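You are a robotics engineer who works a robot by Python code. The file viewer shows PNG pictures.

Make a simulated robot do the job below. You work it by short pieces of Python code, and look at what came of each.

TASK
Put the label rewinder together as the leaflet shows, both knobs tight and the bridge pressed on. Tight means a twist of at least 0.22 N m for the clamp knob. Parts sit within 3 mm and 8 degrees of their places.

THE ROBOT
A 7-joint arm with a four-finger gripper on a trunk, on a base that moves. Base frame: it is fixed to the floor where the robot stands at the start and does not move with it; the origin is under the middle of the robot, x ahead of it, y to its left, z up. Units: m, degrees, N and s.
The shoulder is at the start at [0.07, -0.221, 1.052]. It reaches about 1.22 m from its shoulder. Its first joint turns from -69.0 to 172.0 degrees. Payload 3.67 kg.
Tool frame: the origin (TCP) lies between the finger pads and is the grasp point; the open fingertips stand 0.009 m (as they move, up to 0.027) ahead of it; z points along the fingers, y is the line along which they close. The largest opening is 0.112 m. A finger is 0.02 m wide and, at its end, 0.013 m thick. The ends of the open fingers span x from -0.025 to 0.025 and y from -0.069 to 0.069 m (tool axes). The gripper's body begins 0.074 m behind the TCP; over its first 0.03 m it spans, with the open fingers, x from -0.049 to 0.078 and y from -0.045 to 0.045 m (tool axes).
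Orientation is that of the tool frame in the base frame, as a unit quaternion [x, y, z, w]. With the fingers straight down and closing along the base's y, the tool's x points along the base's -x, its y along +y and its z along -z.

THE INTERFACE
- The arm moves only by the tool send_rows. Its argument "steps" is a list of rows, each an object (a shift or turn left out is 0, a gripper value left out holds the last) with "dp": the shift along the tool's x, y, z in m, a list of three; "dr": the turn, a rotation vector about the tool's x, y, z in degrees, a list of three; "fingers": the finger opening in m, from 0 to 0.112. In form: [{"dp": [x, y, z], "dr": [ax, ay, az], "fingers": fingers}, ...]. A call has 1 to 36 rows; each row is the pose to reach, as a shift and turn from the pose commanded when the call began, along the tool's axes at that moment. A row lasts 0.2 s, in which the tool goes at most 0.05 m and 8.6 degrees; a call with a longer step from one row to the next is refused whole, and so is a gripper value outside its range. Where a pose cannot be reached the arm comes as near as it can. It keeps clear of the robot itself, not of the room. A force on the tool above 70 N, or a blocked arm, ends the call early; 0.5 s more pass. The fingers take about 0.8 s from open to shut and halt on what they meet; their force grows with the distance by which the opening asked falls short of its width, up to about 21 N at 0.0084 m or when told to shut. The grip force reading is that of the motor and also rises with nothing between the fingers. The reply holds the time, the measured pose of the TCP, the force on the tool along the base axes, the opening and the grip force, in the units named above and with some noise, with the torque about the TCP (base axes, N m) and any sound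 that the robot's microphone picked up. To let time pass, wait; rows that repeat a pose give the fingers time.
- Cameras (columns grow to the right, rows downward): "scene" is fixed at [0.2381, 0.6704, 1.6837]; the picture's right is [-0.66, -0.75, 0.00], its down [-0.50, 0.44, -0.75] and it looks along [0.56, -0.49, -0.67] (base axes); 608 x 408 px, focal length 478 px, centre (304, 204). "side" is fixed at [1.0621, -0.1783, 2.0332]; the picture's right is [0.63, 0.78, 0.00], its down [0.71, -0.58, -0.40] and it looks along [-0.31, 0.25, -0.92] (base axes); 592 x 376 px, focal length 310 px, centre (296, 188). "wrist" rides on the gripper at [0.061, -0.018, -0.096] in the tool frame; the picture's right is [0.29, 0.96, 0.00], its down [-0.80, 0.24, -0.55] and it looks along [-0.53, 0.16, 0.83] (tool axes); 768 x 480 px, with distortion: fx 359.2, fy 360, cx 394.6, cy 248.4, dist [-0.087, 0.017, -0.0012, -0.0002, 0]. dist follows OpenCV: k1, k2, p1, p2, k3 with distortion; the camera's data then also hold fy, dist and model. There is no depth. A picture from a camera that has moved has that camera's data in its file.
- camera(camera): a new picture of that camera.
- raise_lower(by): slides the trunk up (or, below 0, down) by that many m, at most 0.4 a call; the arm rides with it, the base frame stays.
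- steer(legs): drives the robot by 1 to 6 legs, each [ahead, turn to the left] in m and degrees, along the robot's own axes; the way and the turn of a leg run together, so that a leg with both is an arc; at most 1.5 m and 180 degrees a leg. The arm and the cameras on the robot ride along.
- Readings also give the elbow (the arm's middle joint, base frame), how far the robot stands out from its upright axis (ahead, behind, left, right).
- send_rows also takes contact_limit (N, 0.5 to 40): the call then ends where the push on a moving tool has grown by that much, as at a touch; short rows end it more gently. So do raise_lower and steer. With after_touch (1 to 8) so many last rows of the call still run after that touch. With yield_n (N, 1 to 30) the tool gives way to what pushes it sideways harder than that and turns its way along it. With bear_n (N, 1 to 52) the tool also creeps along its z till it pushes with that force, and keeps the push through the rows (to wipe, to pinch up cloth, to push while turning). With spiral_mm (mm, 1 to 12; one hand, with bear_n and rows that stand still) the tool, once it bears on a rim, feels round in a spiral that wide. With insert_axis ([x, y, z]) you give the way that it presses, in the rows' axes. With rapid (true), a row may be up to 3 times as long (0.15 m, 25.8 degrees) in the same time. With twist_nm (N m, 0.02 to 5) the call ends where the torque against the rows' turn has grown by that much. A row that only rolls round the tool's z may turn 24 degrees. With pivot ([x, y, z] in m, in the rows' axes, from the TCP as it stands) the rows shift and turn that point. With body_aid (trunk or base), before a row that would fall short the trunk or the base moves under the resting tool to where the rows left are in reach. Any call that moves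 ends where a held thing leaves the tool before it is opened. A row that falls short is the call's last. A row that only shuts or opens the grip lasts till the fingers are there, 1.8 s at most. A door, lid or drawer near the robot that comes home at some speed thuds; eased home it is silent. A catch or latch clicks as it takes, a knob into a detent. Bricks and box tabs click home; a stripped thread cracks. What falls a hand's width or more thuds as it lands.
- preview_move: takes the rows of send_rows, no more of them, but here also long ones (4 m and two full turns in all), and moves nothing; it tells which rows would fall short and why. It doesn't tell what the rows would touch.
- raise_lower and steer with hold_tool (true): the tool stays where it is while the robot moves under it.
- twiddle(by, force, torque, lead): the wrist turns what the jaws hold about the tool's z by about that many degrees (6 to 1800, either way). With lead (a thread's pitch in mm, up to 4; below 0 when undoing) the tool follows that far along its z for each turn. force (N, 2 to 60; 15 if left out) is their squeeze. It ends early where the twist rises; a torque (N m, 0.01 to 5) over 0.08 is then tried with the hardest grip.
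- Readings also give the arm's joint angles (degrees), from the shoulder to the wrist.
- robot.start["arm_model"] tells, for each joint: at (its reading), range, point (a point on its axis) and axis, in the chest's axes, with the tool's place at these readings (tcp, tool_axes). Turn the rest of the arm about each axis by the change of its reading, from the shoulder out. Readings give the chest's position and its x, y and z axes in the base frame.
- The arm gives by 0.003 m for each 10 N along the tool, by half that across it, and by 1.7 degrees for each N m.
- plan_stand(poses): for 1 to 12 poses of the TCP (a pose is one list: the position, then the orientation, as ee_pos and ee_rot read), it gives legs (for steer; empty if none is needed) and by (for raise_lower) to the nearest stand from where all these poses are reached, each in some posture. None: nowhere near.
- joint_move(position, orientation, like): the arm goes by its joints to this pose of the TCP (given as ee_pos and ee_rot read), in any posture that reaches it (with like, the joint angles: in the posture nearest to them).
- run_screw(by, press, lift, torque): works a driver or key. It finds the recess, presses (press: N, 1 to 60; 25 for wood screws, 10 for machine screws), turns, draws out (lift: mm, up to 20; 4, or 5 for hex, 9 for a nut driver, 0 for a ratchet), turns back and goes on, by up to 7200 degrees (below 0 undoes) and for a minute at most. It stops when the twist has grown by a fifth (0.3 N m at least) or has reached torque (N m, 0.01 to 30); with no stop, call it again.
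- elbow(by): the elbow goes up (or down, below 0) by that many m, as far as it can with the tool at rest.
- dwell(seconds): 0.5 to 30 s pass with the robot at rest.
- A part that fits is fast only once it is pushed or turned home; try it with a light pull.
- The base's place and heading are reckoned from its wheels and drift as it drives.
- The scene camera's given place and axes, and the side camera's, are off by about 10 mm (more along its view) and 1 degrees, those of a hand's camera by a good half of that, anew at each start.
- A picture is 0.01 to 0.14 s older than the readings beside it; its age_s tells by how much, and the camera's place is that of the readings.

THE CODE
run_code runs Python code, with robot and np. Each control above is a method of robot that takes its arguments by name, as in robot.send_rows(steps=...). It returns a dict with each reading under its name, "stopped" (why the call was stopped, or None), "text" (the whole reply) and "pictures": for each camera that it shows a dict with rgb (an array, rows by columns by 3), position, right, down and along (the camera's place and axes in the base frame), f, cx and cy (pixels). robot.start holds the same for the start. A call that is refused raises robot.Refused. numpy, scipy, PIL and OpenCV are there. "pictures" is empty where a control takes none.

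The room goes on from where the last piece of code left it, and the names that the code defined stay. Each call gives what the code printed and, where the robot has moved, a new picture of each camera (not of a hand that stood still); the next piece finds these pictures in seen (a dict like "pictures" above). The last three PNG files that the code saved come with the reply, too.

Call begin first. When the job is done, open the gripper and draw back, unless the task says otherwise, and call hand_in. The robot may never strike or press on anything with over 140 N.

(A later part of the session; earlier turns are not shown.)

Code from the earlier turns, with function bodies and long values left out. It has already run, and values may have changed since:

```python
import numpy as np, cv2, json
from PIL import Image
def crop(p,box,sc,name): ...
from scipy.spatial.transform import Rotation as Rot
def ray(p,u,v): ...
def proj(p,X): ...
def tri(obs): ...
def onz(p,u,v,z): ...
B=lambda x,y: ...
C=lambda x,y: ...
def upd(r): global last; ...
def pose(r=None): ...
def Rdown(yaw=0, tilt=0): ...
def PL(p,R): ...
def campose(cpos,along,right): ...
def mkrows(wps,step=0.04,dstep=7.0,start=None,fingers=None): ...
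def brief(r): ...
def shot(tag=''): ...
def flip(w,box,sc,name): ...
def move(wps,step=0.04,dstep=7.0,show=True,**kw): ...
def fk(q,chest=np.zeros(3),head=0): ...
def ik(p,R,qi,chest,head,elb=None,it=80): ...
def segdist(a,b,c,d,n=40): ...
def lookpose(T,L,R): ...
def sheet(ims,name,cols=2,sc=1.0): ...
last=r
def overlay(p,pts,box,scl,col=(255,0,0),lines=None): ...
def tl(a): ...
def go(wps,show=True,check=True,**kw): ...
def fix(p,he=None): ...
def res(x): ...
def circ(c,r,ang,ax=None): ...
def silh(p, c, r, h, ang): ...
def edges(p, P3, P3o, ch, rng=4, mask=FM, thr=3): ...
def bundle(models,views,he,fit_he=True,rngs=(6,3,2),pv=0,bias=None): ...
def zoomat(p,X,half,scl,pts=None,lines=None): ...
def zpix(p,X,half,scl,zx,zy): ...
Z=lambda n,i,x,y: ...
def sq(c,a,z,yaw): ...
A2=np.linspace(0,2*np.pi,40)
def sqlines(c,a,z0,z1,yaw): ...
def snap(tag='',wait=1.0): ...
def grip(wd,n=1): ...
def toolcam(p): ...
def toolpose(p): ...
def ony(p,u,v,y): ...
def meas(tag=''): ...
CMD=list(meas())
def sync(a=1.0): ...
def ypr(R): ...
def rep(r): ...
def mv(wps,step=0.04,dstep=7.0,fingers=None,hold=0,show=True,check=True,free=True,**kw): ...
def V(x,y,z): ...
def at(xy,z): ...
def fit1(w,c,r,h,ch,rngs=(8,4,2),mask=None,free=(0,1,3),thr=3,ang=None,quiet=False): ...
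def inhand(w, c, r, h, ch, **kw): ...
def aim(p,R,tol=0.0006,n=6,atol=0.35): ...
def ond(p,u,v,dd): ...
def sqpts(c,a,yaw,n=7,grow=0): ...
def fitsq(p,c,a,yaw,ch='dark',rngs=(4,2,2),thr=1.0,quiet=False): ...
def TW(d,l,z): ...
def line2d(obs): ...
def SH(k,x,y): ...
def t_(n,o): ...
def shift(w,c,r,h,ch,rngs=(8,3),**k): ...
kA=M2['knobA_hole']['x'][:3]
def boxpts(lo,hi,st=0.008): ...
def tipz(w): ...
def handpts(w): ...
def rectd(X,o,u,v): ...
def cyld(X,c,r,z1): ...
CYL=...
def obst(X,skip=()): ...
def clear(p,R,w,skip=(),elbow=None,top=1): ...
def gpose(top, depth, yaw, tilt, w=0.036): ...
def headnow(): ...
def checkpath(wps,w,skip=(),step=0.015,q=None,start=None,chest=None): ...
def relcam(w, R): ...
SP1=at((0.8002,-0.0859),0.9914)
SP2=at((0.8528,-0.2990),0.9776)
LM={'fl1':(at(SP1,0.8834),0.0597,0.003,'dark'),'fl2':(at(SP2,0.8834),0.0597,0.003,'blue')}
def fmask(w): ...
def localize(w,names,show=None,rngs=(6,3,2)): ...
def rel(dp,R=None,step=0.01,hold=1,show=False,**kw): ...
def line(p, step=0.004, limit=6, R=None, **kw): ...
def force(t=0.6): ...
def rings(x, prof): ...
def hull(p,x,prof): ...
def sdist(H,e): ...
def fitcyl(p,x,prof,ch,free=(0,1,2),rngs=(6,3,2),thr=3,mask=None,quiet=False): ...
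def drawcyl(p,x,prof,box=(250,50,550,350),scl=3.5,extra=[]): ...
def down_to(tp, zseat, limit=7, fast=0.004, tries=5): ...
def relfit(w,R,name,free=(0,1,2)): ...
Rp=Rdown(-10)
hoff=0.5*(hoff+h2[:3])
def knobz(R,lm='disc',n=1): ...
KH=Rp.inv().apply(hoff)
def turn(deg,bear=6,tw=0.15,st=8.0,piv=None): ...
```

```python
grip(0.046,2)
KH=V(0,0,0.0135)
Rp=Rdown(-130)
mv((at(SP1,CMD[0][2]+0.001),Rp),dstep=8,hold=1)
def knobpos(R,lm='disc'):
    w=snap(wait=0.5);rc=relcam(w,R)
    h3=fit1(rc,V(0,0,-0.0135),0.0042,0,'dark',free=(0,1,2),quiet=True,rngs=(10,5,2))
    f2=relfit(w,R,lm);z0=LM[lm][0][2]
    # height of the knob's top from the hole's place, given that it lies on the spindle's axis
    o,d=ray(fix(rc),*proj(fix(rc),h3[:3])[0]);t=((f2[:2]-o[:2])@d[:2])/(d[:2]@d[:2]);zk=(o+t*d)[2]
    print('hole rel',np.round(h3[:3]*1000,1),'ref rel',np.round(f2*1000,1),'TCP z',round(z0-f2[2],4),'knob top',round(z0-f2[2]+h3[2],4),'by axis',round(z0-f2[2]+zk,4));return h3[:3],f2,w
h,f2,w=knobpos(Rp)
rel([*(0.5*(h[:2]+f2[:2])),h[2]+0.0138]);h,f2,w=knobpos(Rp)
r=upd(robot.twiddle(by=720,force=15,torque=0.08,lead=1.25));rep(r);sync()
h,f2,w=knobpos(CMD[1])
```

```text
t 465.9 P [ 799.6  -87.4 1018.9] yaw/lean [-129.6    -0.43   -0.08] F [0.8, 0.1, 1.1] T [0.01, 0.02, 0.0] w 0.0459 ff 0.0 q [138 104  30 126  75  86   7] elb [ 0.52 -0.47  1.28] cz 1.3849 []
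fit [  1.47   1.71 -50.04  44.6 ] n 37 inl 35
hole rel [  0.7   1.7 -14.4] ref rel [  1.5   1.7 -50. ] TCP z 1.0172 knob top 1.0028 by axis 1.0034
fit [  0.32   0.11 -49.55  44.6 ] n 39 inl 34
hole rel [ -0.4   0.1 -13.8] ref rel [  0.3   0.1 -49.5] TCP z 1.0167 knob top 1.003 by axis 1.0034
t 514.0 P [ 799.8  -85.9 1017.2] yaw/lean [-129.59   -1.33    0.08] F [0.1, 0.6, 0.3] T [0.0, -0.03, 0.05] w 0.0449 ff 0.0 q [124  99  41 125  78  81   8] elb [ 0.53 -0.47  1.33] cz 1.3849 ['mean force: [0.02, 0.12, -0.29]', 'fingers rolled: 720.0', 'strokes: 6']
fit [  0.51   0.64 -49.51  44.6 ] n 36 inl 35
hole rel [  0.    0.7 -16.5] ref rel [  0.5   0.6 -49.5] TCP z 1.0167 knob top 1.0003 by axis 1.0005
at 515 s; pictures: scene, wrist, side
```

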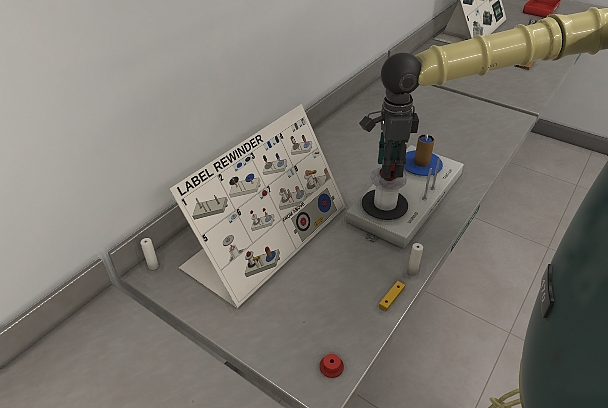

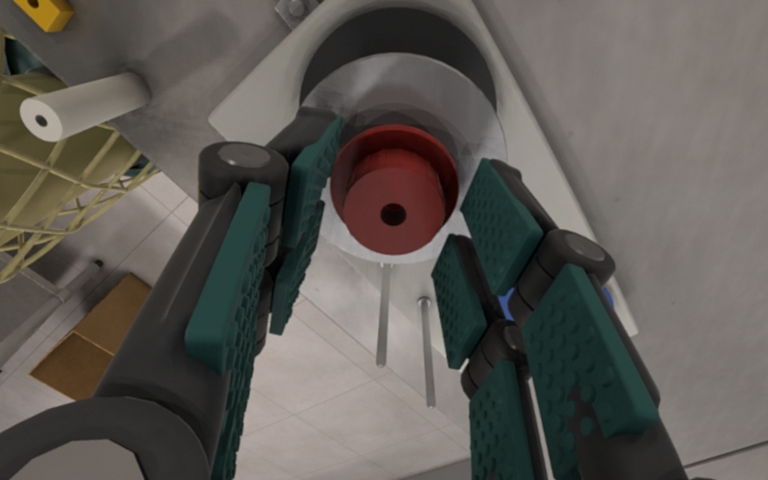

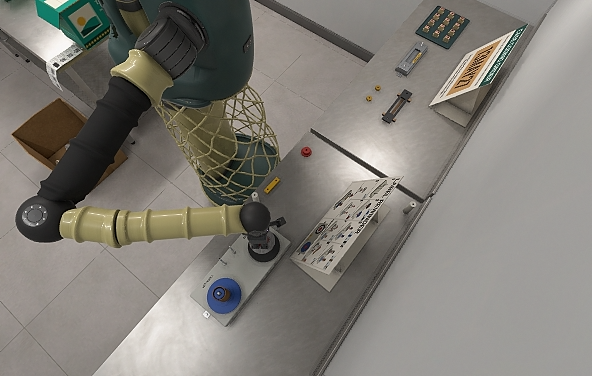

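```python
def recentre(R,lm='disc'):
    for i in range(2):
        sync(0.6);mv((CMD[0].copy(),R),hold=1,show=False,check=False,free=False)
    h,f2,w=knobpos(R,lm)
    rel([*(0.5*(h[:2]+f2[:2])),h[2]+0.0138]);h,f2,w=knobpos(R,lm);print(ypr(toolpose(w)[1]));return w
w=recentre(Rp)
r=upd(robot.twiddle(by=1080,force=15,torque=0.08,lead=1.25));rep(r);sync()
h,f2,w=knobpos(CMD[1])
```

```text
fit [ -0.18   0.94 -48.92  44.6 ] n 36 inl 33
hole rel [ -0.7   1.2 -16.1] ref rel [ -0.2   0.9 -48.9] TCP z 1.0161 knob top 1.0001 by axis 1.0001
fit [  0.47   0.09 -46.34  44.6 ] n 36 inl 34
hole rel [  0.    0.4 -13.3] ref rel [  0.5   0.1 -46.3] TCP z 1.0135 knob top 1.0002 by axis 1.0
[-130.16    0.04    0.28]
t 551.6 P [ 798.4  -85.8 1015.4] yaw/lean [159.27   0.4   -0.09] F [0.7, 0.2, 0.0] T [-0.02, -0.01, -0.03] w 0.0455 ff 0.1 q [125 100  40 126  76  81  80] elb [ 0.53 -0.47  1.32] cz 1.3849 ['mean force: [0.3, -0.09, -0.55]', 'fingers rolled: 451.0', 'strokes: 5', 'stopped: the twist at the wrist rose to the torque asked for']
fit [  1.23  -0.11 -49.27  44.6 ] n 26 inl 26
hole rel [  0.8  -0.  -15.8] ref rel [  1.2  -0.1 -49.3] TCP z 1.0165 knob top 1.0007 by axis 1.0014
at 552 s; pictures: scene, wrist, side
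```

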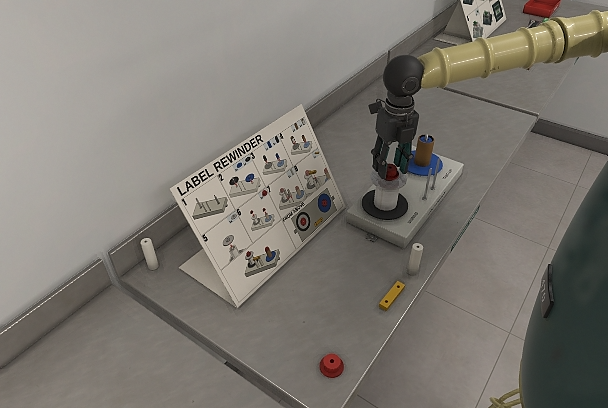

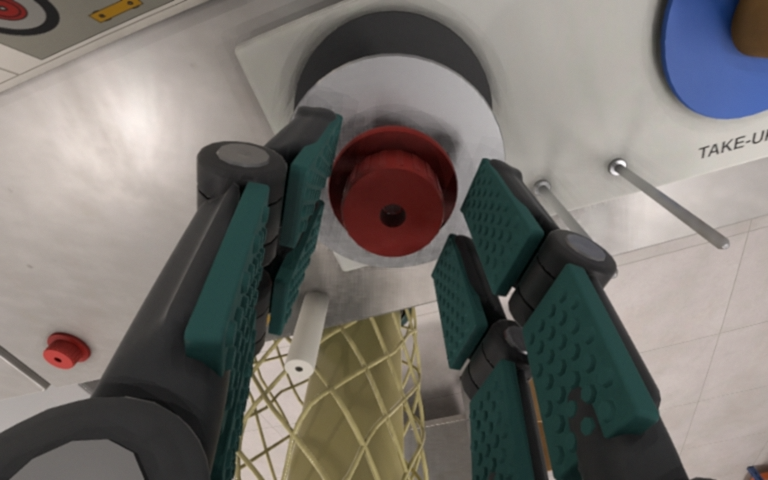

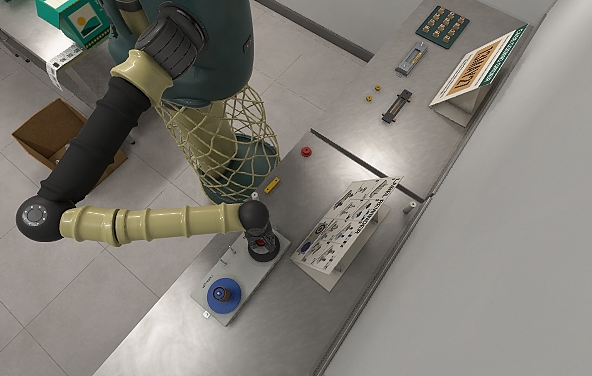

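```python
mv((CMD[0].copy(),Rp),dstep=8,hold=1)
w=recentre(Rp)
def torq(n=6):
    T=[];Fs=[]
    for i in range(n):
        r=upd(robot.dwell(seconds=0.5));T.append(r['wrist_torque']);Fs.append(r['mean force'])
    return np.mean(T,0),np.mean(Fs,0)
T0,F0=torq();print('free',T0,F0)
r=upd(robot.send_rows(steps=[{'fingers':f} for f in(0.038,0.033,0.0)]));rep(r)
print('gripped',*torq(4))
tot=0
for i in range(8):
    r=upd(robot.send_rows(steps=[{'dr':[0,0,2.0]},{'dr':[0,0,4.0]}]));tot+=4;CMD[1]=CMD[1]*Rot.from_euler('z',4,degrees=True)
    T,F=torq(4);print(tot,'Tz',round(T[2]-T0[2],3),'F',F,'w',last['gripper_width'],[l for l in r['text'].split('\n') if 'sound' in l or 'heard' in l])
    if T[2]-T0[2]>0.18:break
```

```text
t 554.5 P [ 798.9  -86.9 1016.8] yaw/lean [-129.81    0.14   -0.1 ] F [0.9, 0.7, 0.5] T [0.03, 0.02, -0.04] w 0.0452 ff 0.1 q [122 100  42 126  76  80   9] elb [ 0.53 -0.48  1.33] cz 1.3849 []
fit [  1.51   0.96 -45.78  44.6 ] n 35 inl 34
hole rel [  1.1   1.6 -13.8] ref rel [  1.5   1.  -45.8] TCP z 1.013 knob top 0.9992 by axis 0.9985
fit [ -0.98  -0.72 -46.12  44.6 ] n 33 inl 33
hole rel [ -1.5  -0.5 -14.7] ref rel [ -1.   -0.7 -46.1] TCP z 1.0133 knob top 0.9986 by axis 0.9986
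[-130.24   -0.18    0.28]
free [-0.005  0.01   0.01 ] [-0.12  -0.04  -0.085]
t 561.1 P [ 801.   -85.7 1015.1] yaw/lean [-130.04   -0.1     0.13] F [-4.7, -0.9, 0.7] T [-0.14, 0.01, 0.1] w 0.0316 ff 20.9 q [122  99  42 126  76  80  10] elb [ 0.53 -0.47  1.33] cz 1.3849 ['mean force: [-0.57, -0.09, 0.28]']
gripped [-0.05    0.005   0.0925] [-3.205  -0.87   -0.0325]
4 Tz 0.11 F [-1.2    -2.6325 -0.22  ] w 0.0316 []
8 Tz 0.108 F [ 2.415  -0.7975 -1.7   ] w 0.031 []
12 Tz 0.125 F [ 0.28    0.06   -2.8075] w 0.031 []
16 Tz 0.11 F [-0.2075 -4.12    0.055 ] w 0.031 []
20 Tz 0.125 F [-0.0375 -4.045  -0.11  ] w 0.031 []
24 Tz 0.13 F [-1.6275 -2.97    0.1675] w 0.031 []
28 Tz 0.15 F [-1.7325 -3.     -0.14  ] w 0.031 []
32 Tz 0.178 F [-1.75   -2.8575 -0.23  ] w 0.031 []
at 585 s; pictures: scene, wrist, side
```

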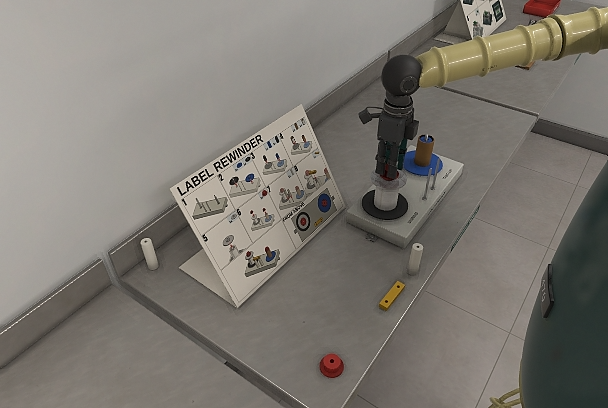

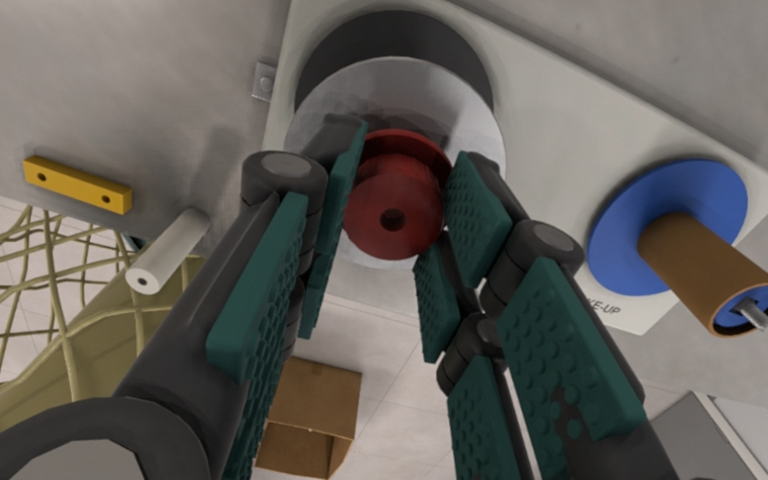

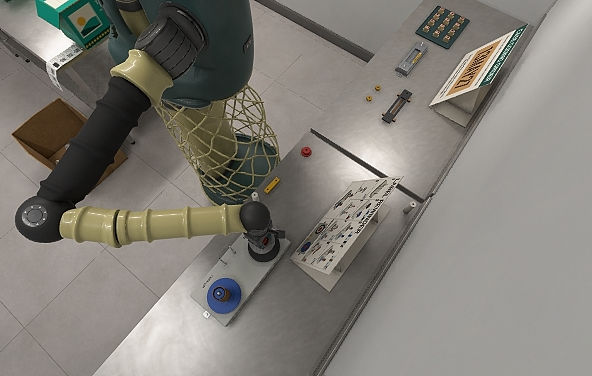

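```python
def extra(r): return [l for l in r['text'].split('\n') if not any(l.startswith(k) for k in('time','ee_','ft_','wrist_t','gripper_w','finger_f','joint','elbow','trunk','robot x','stands','chest','mean force'))]
ims=[shot()['rgb'][110:280,310:480]]
def tighten(goal,nmax,st=4.0):
    global tot
    for i in range(nmax):
        r=upd(robot.send_rows(steps=[{'dr':[0,0,st/2]},{'dr':[0,0,st]}]));tot+=st;CMD[1]=CMD[1]*Rot.from_euler('z',st,degrees=True)
        T,F=torq(4);print(tot,'Tz',round(T[2]-T0[2],3),'F',np.round(F,1),'w',last['gripper_width'],'q7',last['joint angles'][6],extra(r));ims.append(shot()['rgb'][110:280,310:480])
        if T[2]-T0[2]>goal:break
tighten(0.31,14)
sheet([ims[0],ims[len(ims)//2],ims[-1]],'a.png',3,3.8)
```

```text
36.0 Tz 0.218 F [ 0.7 -2.4 -0.3] w 0.031 q7 45.6 []
40.0 Tz 0.185 F [-1.3 -3.1 -0.5] w 0.031 q7 49.4 []
44.0 Tz 0.188 F [ 0.  -3.2  0.1] w 0.031 q7 54.0 []
48.0 Tz 0.182 F [ 0.1 -3.4  0.1] w 0.031 q7 58.5 []
52.0 Tz 0.215 F [ 0.3 -3.3 -0.3] w 0.031 q7 62.3 []
56.0 Tz 0.23 F [ 0.5 -3.4  0.1] w 0.031 q7 66.7 []
60.0 Tz 0.272 F [ 0.  -3.4 -2.4] w 0.031 q7 70.7 []
64.0 Tz 0.245 F [ 0.  -4.6 -0.1] w 0.031 q7 74.3 []
68.0 Tz 0.242 F [-0.1 -4.5  0.1] w 0.031 q7 78.2 []
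72.0 Tz 0.257 F [-0.3 -3.4  0.2] w 0.031 q7 82.3 []
76.0 Tz 0.272 F [-0.3 -3.7  0.1] w 0.031 q7 86.4 []
80.0 Tz 0.288 F [-0.2 -4.6  0.2] w 0.031 q7 90.3 []
84.0 Tz 0.302 F [-0.4 -4.4 -0.1] w 0.031 q7 94.0 []
88.0 Tz 0.3 F [-0.3 -3.3 -2.8] w 0.031 q7 98.3 []
at 623 s; pictures: scene, wrist, side, a.png
```

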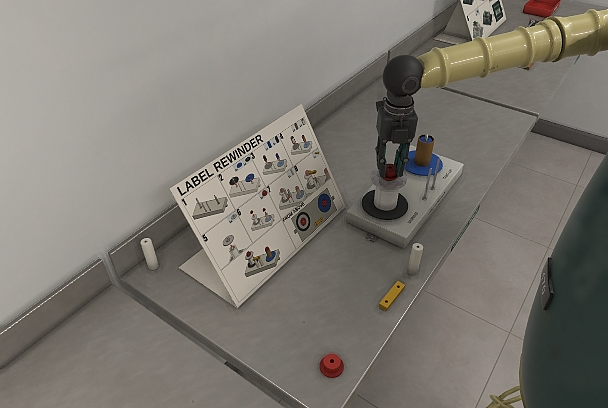

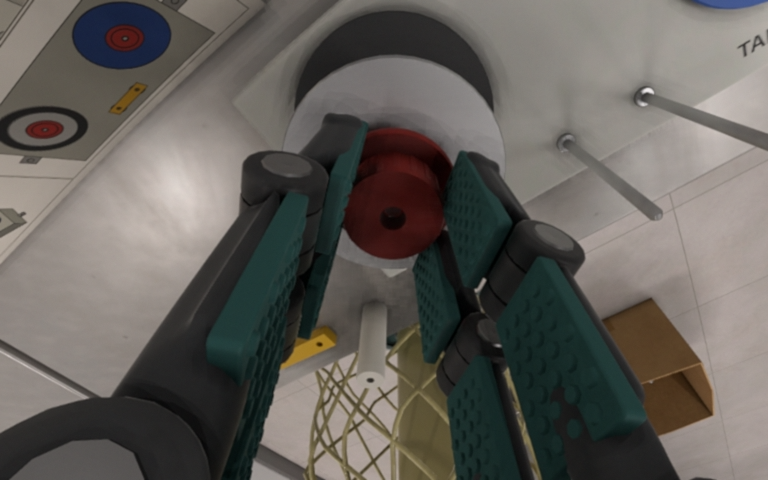

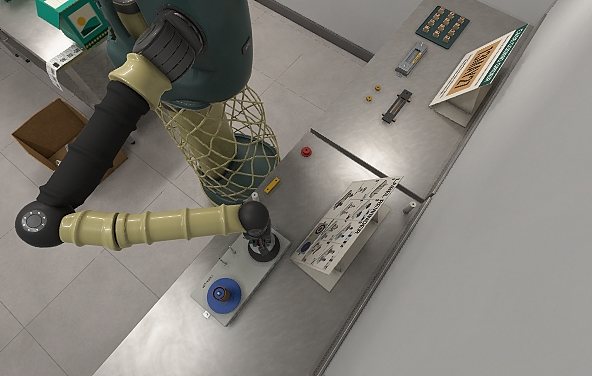

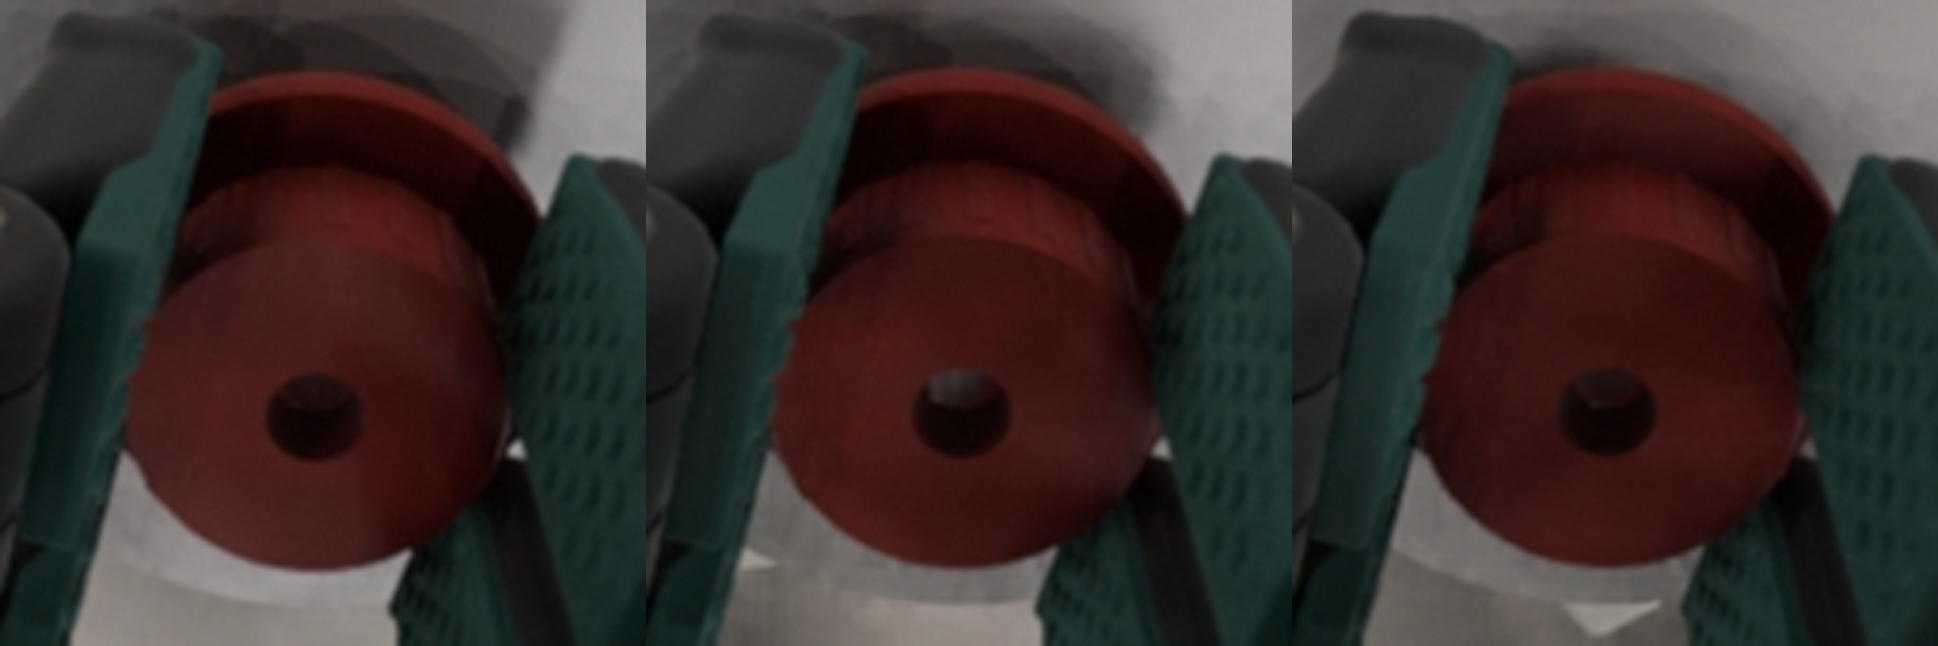

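```python
tighten(0.325,3)
print('held',torq(8)[0]-T0)
grip(0.052,2);T0b,_=torq(6);print('free',T0b)
sync(0.7);mv((at(SP1,1.07),CMD[1]),step=0.02)
CYL['knob1']=(SP1,0.024,1.0)
Rg=Rdown(-135)
wps=[(V(0.76,0.1,1.07),Rg),(V(0.64,0.28,0.96),Rg),(at(kA,0.905),Rg),(at(kA,0.87),Rg)]
checkpath(wps,0.052,('knobA',))
mv(wps[:3],step=0.03,hold=1)
w=snap();x=fit1(relcam(w,Rg),kA-CMD[0],0.0042,0,'dark');print((CMD[0]+x[:3]-kA)*1000)
xs=fit1(relcam(w,Rg),x[:3]-[0,0,0.017],0.0236,0.004,'red',mask=fmask(w))
```

```text
92.0 Tz 0.328 F [-0.4 -3.3 -2.9] w 0.031 q7 102.4 []
held [ 0.0375 -0.06    0.1487]
free [-0.0017  0.      0.0117]
t 637.3 P [ 801.7  -85.8 1071. ] yaw/lean [138.1    0.07   0.12] F [0.2, -0.6, 0.1] T [-0.04, 0.03, 0.03] w 0.0521 ff 0.0 q [128 102  45 127  80  88 100] elb [ 0.52 -0.48  1.32] cz 1.3861 []
seg [ 0.763 -0.074  1.07 ] min 44 ('knob1', 'finger') end [(125, 'disc', 'finger'), (128, 'knob1', 'finger'), (139, 'roll1', 'finger')] q [122.  72.  41. 132.  85.  70.  41.] elb [ 0.69 -0.35  1.46] 0.0
seg [0.687 0.129 0.96 ] min 95 ('table', 'finger') end [(95, 'table', 'finger'), (169, 'leaflet', 'finger'), (169, 'gusset', 'finger')] q [101.  41.  48. 131.  73.  58.  76.] elb [ 0.82 -0.08  1.44] 0.0
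seg [0.628 0.179 0.905] min 40 ('table', 'finger') end [(40, 'table', 'finger'), (204, 'leaflet', 'finger'), (211, 'gusset', 'finger')] q [ 93.  32.  49. 130.  64.  59.  89.] elb [0.83 0.   1.39] 0.0
seg [0.628 0.179 0.87 ] min 5 ('table', 'finger') end [(5, 'table', 'finger'), (201, 'leaflet', 'finger'), (207, 'gusset', 'finger')] q [ 90.  31.  48. 127.  61.  58.  89.] elb [0.83 0.01 1.36] 0.0
t 643.1 P [573.6 316.2 906.8] yaw/lean [-135.52   -0.21   -0.21] F [-0.7, 0.3, 0.7] T [0.03, 0.04, 0.01] w 0.0521 ff 0.0 q [ 94  32  49 130  66  59  88] elb [0.83 0.   1.39] cz 1.3805 []
fit [ -2.46  -2.04 -48.77   4.14] n 72 inl 72
[-1.7938 -1.7521  0.    ]
fit [ -2.55  -2.14 -65.77  23.49] n 63 inl 57
at 644 s; pictures: scene, wrist, side
```

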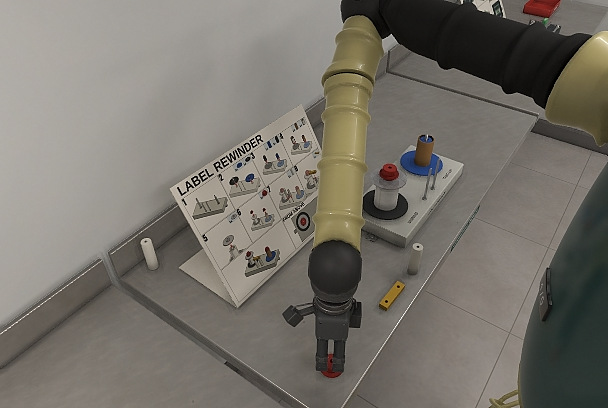

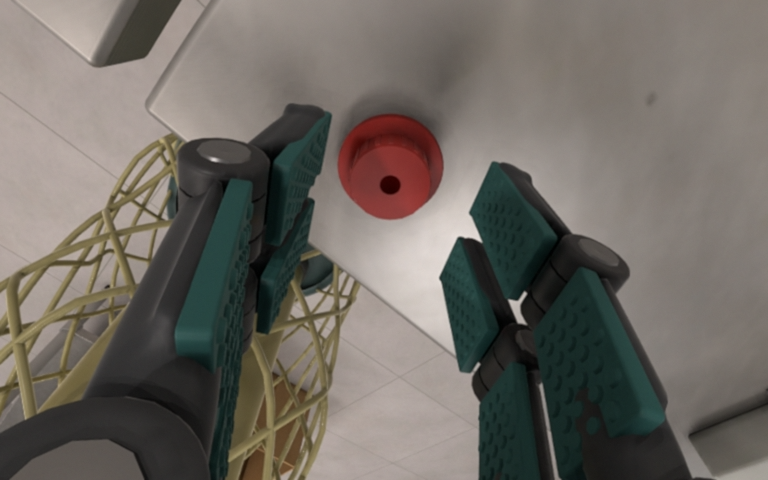

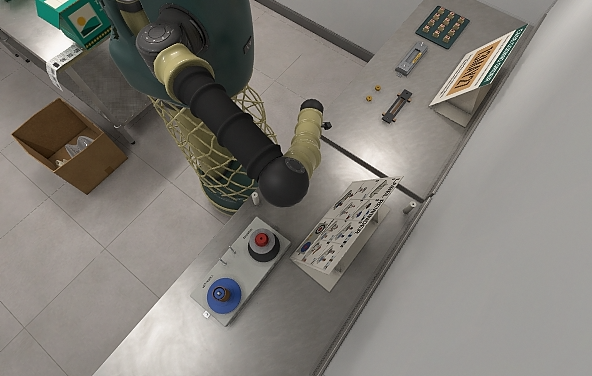

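```python
pg=at(CMD[0]+x[:3],0.885);grip(0.047)
r=line(pg,0.004,3,R=Rg);assert not r['stopped']
w=snap(wait=0.5);x=fit1(relcam(w,Rg),V(0,0,0.857-0.885),0.0042,0,'dark',free=(0,1,2))
pg=at(CMD[0]+0.7*x[:3],0.8705)
r=line(pg,0.003,3);assert not r['stopped']
r=upd(robot.send_rows(steps=[{'fingers':f} for f in(0.04,0.035,0.03,0.0)]));rep(r)
r=line(at(pg,0.90),0.005,5)
w=snap();h1=fit1(relcam(w,Rg),V(0,0,0.857-0.8705),0.0042,0,'dark',free=(0,1,2))
LM.pop('knobA_hole');del CYL['knobA']
Rp=Rdown(-25);hoff=(Rp*Rg.inv()).apply(h1[:3]);tp=SP2-hoff
mv([(V(0.65,0.27,0.97),Rg),(V(0.76,0.1,1.08),Rg)],step=0.03)
mv([(at(tp,1.08),Rp)],step=0.03,hold=1)
r=upd(robot.raise_lower(by=-0.09));sync()
mv([(at(tp,1.022),Rp)],step=0.01,hold=1)
w=snap();h2=fit1(relcam(w,Rp),hoff,0.0042,0,'dark',free=(0,1,2));f2=relfit(w,Rp,'fl2');print('flange - knob axis',(f2-h2[:3])[:2]*1000,'z',0.8834-f2[2])
q=fix(relcam(w,Rp));Image.fromarray(overlay(q,None,(230,0,560,300),3.5,lines=[circ(f2,0.0597,A2),circ(f2,0.0215,A2),circ(f2+[0,0,0.08],0.0215,A2),circ(h2[:3],0.0042,A2),circ(h2[:3]-[0,0,0.017],0.0236,A2)])).save('a.png')
```

```text
t 646.5 P [571.2 314.1 886.3] yaw/lean [-135.02    0.06    0.14] F [0.7, -0.8, -0.4] T [-0.01, 0.0, 0.02] w 0.0468 ff 0.0 q [ 92  32  48 129  63  58  89] elb [0.83 0.01 1.38] cz 1.3783 []
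fit [  1.19  -0.13 -28.29   4.2 ] n 72 inl 72
t 648.5 P [570.9 315.  871. ] yaw/lean [-135.01   -0.04    0.04] F [0.4, 0.1, -0.2] T [0.02, -0.01, 0.01] w 0.0468 ff 0.1 q [ 91  31  48 128  62  58  90] elb [0.83 0.01 1.36] cz 1.3783 []
t 650.0 P [571.1 314.9 870.9] yaw/lean [-135.01   -0.14    0.1 ] F [-0.2, 0.1, 0.7] T [0.02, -0.03, 0.0] w 0.0309 ff 20.1 q [ 91  31  48 128  62  58  89] elb [0.83 0.01 1.36] cz 1.3783 ['mean force: [0.0, -0.03, -0.17]']
t 651.6 P [571.4 313.7 900.9] yaw/lean [-134.94   -0.14    0.16] F [-0.2, 0.0, -0.7] T [0.02, -0.01, -0.03] w 0.0309 ff 20.2 q [ 94  32  48 130  64  58  89] elb [0.83 0.   1.39] cz 1.3783 []
fit [  0.47   0.65 -13.23   4.2 ] n 72 inl 72
t 655.4 P [ 762.4   99.8 1080.6] yaw/lean [-134.94   -0.13    0.14] F [-0.2, -1.2, 0.0] T [-0.01, 0.01, -0.01] w 0.0309 ff 19.6 q [126  72  39 132  87  71  40] elb [ 0.69 -0.35  1.46] cz 1.3803 []
t 660.0 P [ 853.8 -295.3 1081.3] yaw/lean [-25.35  -0.09  -0.04] F [0.0, 0.7, -0.4] T [-0.04, 0.0, 0.0] w 0.0309 ff 19.5 q [ 126  115   59  114   77   98 -123] elb [ 0.42 -0.5   1.25] cz 1.3808 []
t 662.5 P [ 854.3 -298.5 1009.4] yaw/lean [-24.54   0.05   0.74] F [1.0, 2.9, 11.2] T [0.03, 0.02, -0.01] w 0.0301 ff 18.8 q [ 126  115   61  111   78   99 -127] elb [ 0.42 -0.5   1.16] cz 1.289 []
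fit [-0.78 -0.09 -8.85  4.2 ] n 72 inl 72
fit [  -0.2    -0.28 -121.14   59.7 ] n 43 inl 43
flange - knob axis [ 0.5781 -0.1912] z 1.004541258196077
at 664 s; pictures: scene, wrist, side, a.png
```

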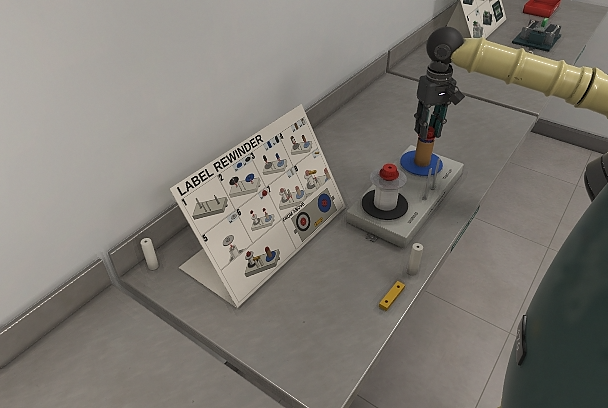

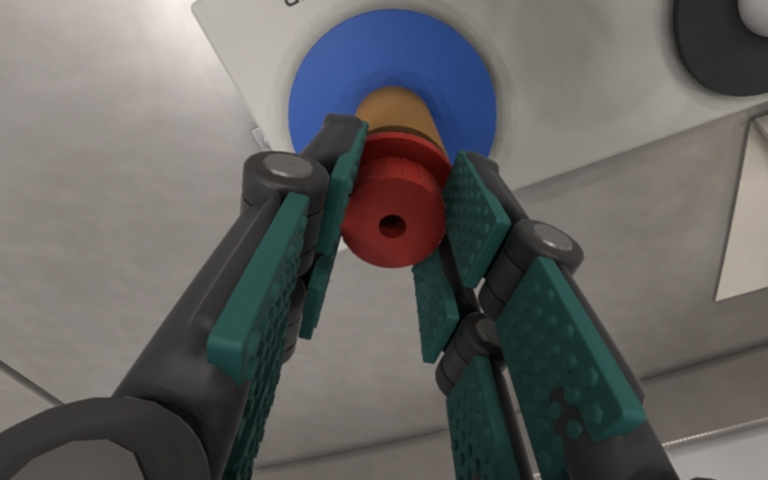

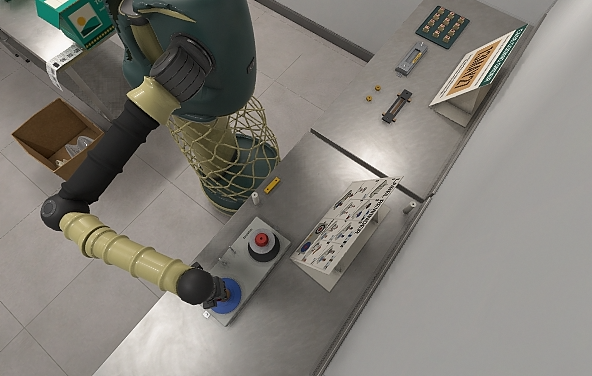

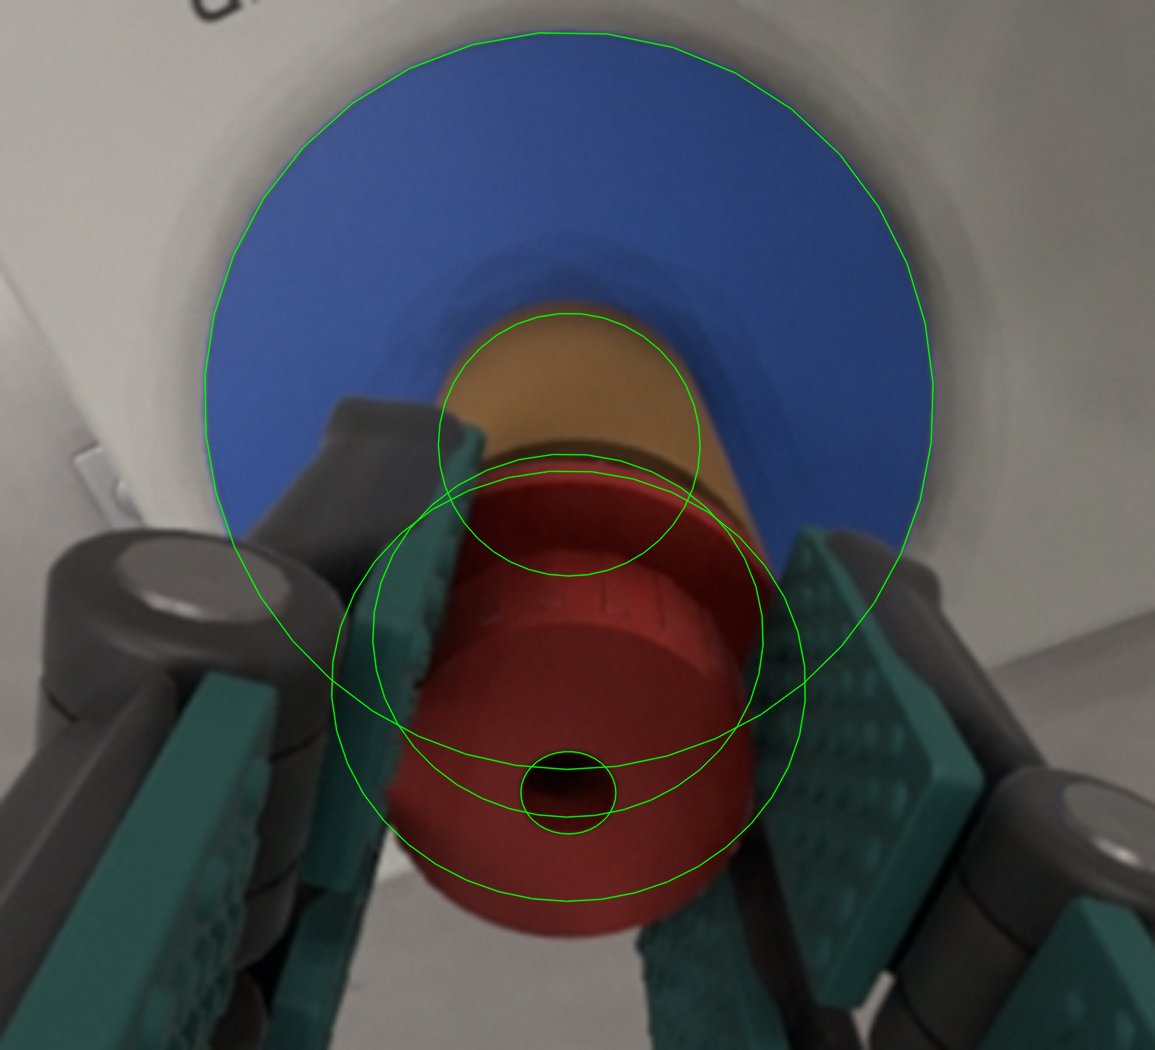

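```python
print(r['text'])
F=force()
rel([0,-0.0,0.003],hold=2);F=force()
w=snap();h2=fit1(relcam(w,Rp),h2[:3],0.0042,0,'dark',free=(0,1,2));f2=relfit(w,Rp,'fl2');print('flange - knob axis',(f2-h2[:3])[:2]*1000,'z',0.8834-f2[2],'knob top',0.8834-f2[2]+h2[2],ypr(toolpose(w)[1]),CMD[0])
```

```text
time: 661.6
ee_pos: [0.8519, -0.2934, 1.0101]
ee_rot: [0.218, 0.976, -0.003, 0.004]
ft_force: [-3.5, 0.0, 42.9]
wrist_torque: [-0.22, 0.09, -0.02]
gripper_width: 0.0301
finger_force: 18.8
joint angles: [126.2, 114.8, 60.3, 111.8, 77.5, 98.9, -125.2]
elbow: [0.4235, -0.4993, 1.1645]
trunk travel left (down, up): [-0.738, 0.102]
robot x, y, heading: [0.1362, 0.1519, 29.9]
stands out: [0.451, 0.28, 0.3, 0.809]
chest position: [0.1312, 0.1522, 1.2884]
chest axes: [[0.8681, 0.4964, 0.0019], [-0.4964, 0.8681, -0.0014], [-0.0023, 0.0003, 1.0]]
mean F [-2.57, 2.42, 0.35] T [0.07, 0.11, -0.05]
mean F [-4.3, 4.79, -2.08] T [0.13, 0.15, 0.0]
fit [-0.78 -0.08 -8.85  4.2 ] n 72 inl 72
fit [  -0.03   -0.58 -123.22   59.7 ] n 43 inl 43
flange - knob axis [ 0.7502 -0.4961] z 1.0066197687852683 knob top 0.9977707691520671 [-24.74  -0.33   0.77] [ 0.8538 -0.299   1.0206]
at 666 s; pictures: scene, wrist, side
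```

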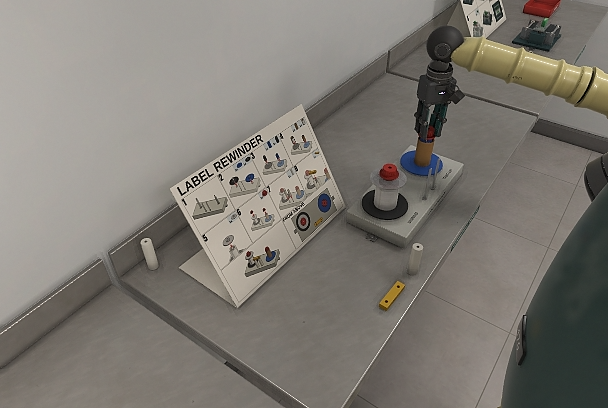

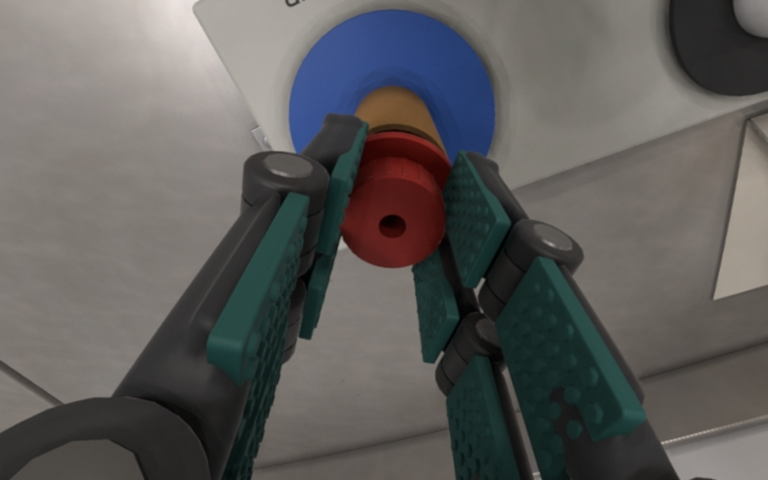

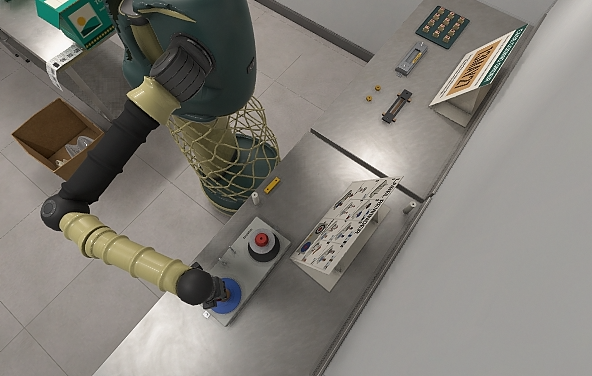

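```python
rel([-0.0009,0.001,0],hold=2);F=force()
r=line(CMD[0]+V(0,0,0.025),0.001,8);F=force()
w=snap();h2=fit1(relcam(w,Rp),h2[:3],0.0042,0,'dark',free=(0,1,2));f2=relfit(w,Rp,'fl2');print('flange - knob axis',(f2-h2[:3])[:2]*1000,'z',0.8834-f2[2],'knob top',0.8834-f2[2]+h2[2],ypr(toolpose(w)[1]),CMD[0])
q=fix(relcam(w,Rp));Image.fromarray(overlay(q,None,(290,70,500,280),5,lines=[circ(h2[:3],0.0042,A2),circ(h2[:3],0.0163,A2),circ(h2[:3]-[0,0,0.017],0.0236,A2),circ(h2[:3]-[0,0,0.021],0.0236,A2)])).save('a.png')
```

```text
mean F [-0.68, 1.96, -0.34] T [0.07, 0.03, 0.03]
t 673.6 P [ 854.2 -302.4 1030.5] yaw/lean [-24.79  -0.1    0.52] F [-0.5, 0.4, -1.8] T [0.0, -0.02, -0.01] w 0.0301 ff 18.1 q [ 126  115   64  113   79  102 -125] elb [ 0.42 -0.5   1.16] cz 1.2898 []
mean F [0.44, 0.33, -0.2] T [-0.02, -0.03, 0.04]
fit [-0.81 -0.08 -8.82  4.2 ] n 72 inl 72
fit [  -1.37    2.24 -147.52   59.7 ] n 44 inl 44
flange - knob axis [-0.5568  2.3176] z 1.0309223500344897 knob top 1.0221011181548818 [-24.78  -0.09   0.5 ] [ 0.8529 -0.298   1.0456]
at 675 s; pictures: scene, wrist, side, a.png
```

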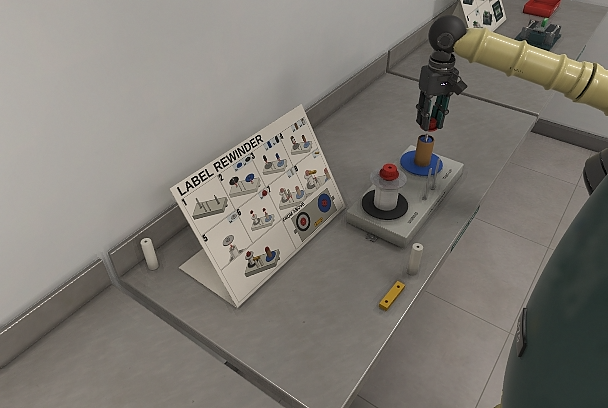

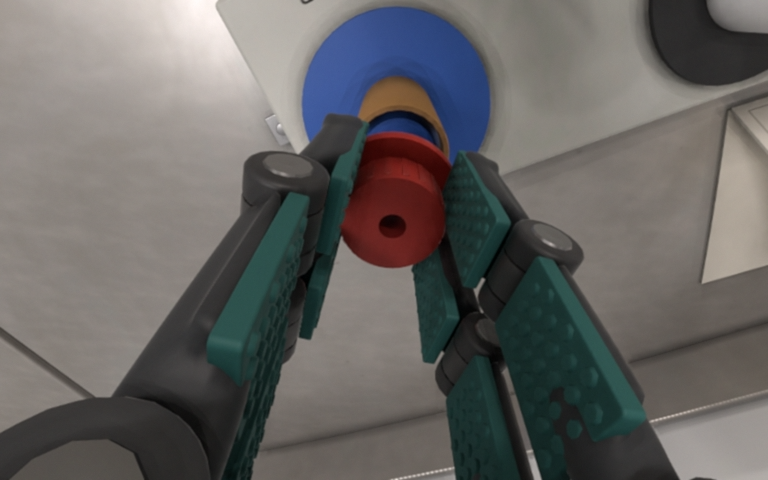

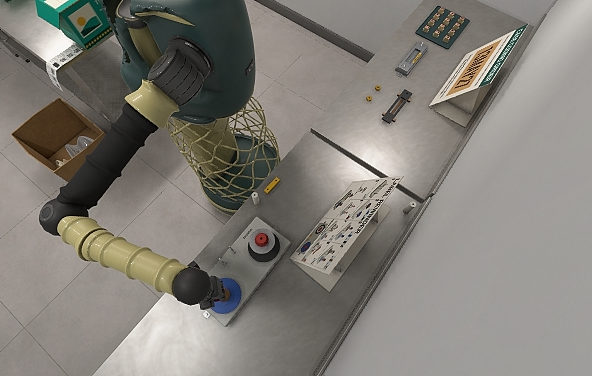

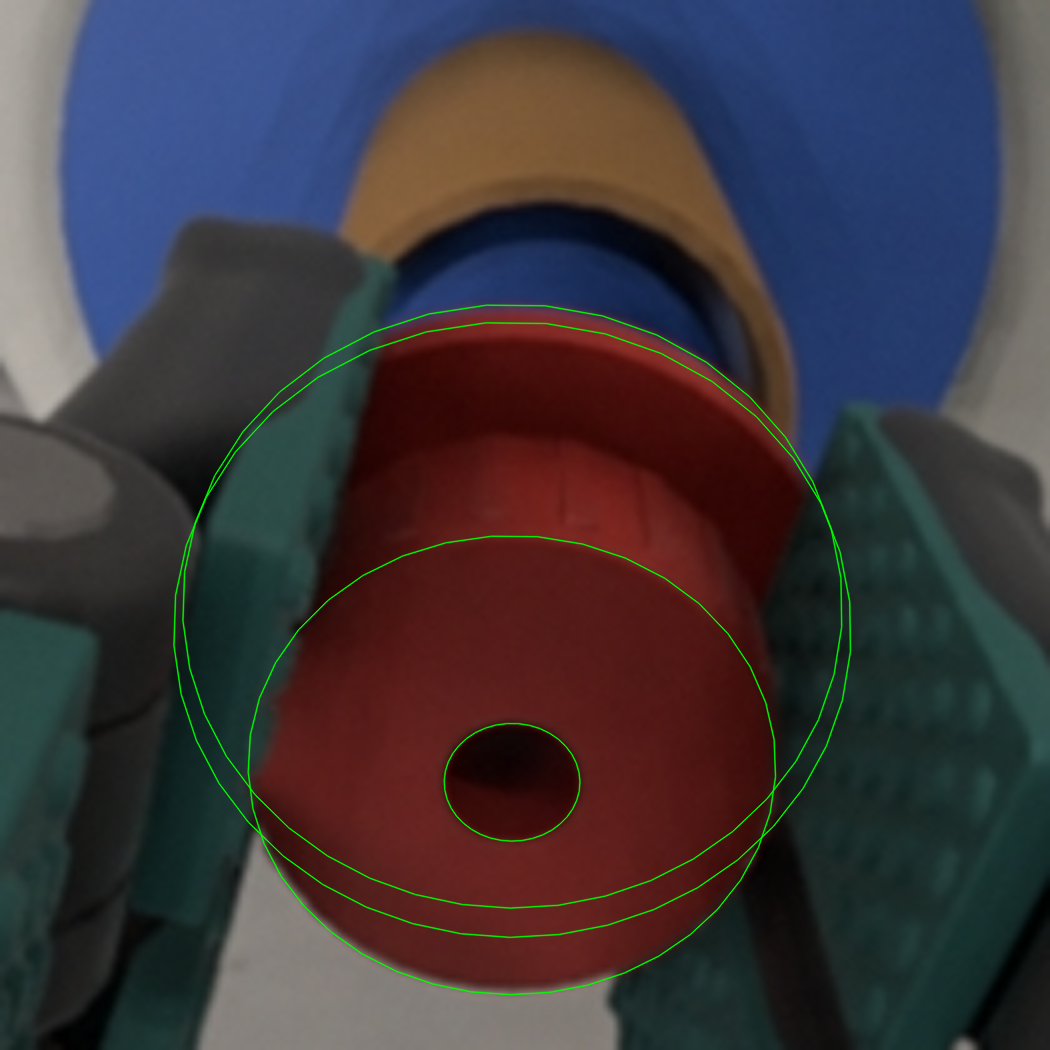

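```python
sync();CMD[0]=np.array([SP2[0]-f2[0],SP2[1]-f2[1],0.8834-f2[2]])
hoff=h2[:3].copy();tp=SP2-hoff
for i in range(3):
    mv([(at(tp,1.016-0.001*i),Rp)],hold=1,show=False,check=False,free=False)
    w=snap(wait=0.5);f2=relfit(w,Rp,'fl2');d=(f2-hoff)[:2];print('flange - knob axis',d*1000,ypr(toolpose(w)[1]),'z',0.8834-f2[2],toolpose(w)[0])
    CMD[1]=CMD[1]*Rot.from_rotvec(0.4*(CMD[1].inv()*toolpose(w)[1]).as_rotvec())
    if np.linalg.norm(d)<0.0006:break
    CMD[0][:2]-=0.75*d
r=line(at(CMD[0],0.995),0.001,5);F=force()
KH=Rp.inv().apply(hoff);w=knobz(Rp,'fl2')
```

```text
fit [  -0.35    1.03 -132.69   59.7 ] n 43 inl 43
flange - knob axis [0.4578 1.113 ] [-24.8   -0.49   0.16] z 1.0160860497717852 [ 0.855  -0.3002  1.0156]
fit [  -1.65    1.21 -131.78   59.7 ] n 43 inl 43
flange - knob axis [-0.8397  1.2844] [-25.2   -0.02  -0.  ] z 1.0151839151995083 [ 0.8553 -0.2995  1.0144]
fit [  -1.39    0.16 -130.65   59.7 ] n 43 inl 43
flange - knob axis [-0.5769  0.2426] [-25.23  -0.19  -0.12] z 1.0140543381172291 [ 0.8548 -0.2976  1.0137]
t 682.0 P [ 852.9 -298.6 1000.4] yaw/lean [-24.72  -0.22  -0.06] F [-0.2, -0.1, 1.1] T [0.0, 0.02, 0.0] w 0.0301 ff 17.9 q [ 126  115   61  112   78   99 -126] elb [ 0.42 -0.5   1.16] cz 1.2884 ["stopped in row 15: the force on the tool changed by as much as was asked; the commanded pose now lies on the row's line, as far along as the tool got"]
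mean F [-0.94, -0.54, 0.94] T [0.0, 0.06, 0.03]
fit [   0.09    0.48 -117.56   59.7 ] n 43 inl 42
TCP z by picture 1.001 knob top 0.992 in hand [ 0.7 -0.4  9. ] axis diff [0.9 0.6]
at 683 s; pictures: scene, wrist, side
```

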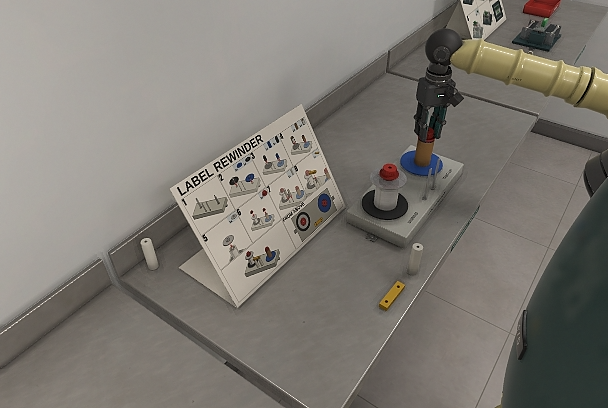

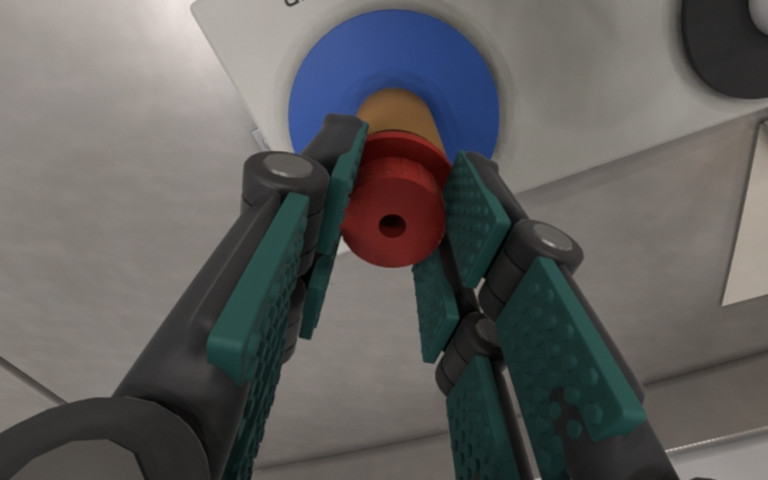

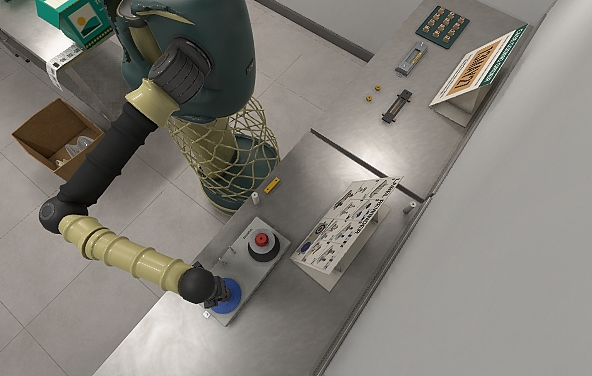

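```python
r=turn(256);F=force()
w=knobz(CMD[1],'fl2')
r=line(CMD[0]+V(0,0,0.008),0.0007,10);F=force()
w=knobz(CMD[1],'fl2')
```

```text
t 690.0 P [ 853.9 -297.5  999.9] yaw/lean [78.92  0.07 -0.11] F [0.0, -3.6, 5.5] T [-0.03, -0.01, 0.02] w 0.0301 ff 18.4 q [144 121  52 112  70 109 128] elb [ 0.43 -0.47  1.08] cz 1.2892 []
mean F [0.49, -4.5, 5.1] T [-0.02, 0.07, 0.05]
fit [   0.09    0.35 -116.67   59.7 ] n 42 inl 42
TCP z by picture 1.0001 knob top 0.991 in hand [ 0.7 -0.4  9.1] axis diff [-0.2  1.1]
t 693.8 P [ 853.8 -297.5 1000. ] yaw/lean [78.83  0.11 -0.05] F [3.4, 1.0, -2.8] T [0.01, -0.01, 0.03] w 0.0301 ff 18.2 q [131 117  58 114  75 102 132] elb [ 0.42 -0.49  1.14] cz 1.2882 ["stopped in row 11: the force on the tool changed by as much as was asked; the commanded pose now lies on the row's line, as far along as the tool got"]
mean F [1.81, -0.43, -2.83] T [-0.03, -0.03, 0.03]
fit [  -0.01    0.3  -116.6    59.7 ] n 42 inl 42
TCP z by picture 1.0 knob top 0.991 in hand [ 0.8 -0.4  9. ] axis diff [-0.3  1.1]
at 695 s; pictures: scene, wrist, side
```

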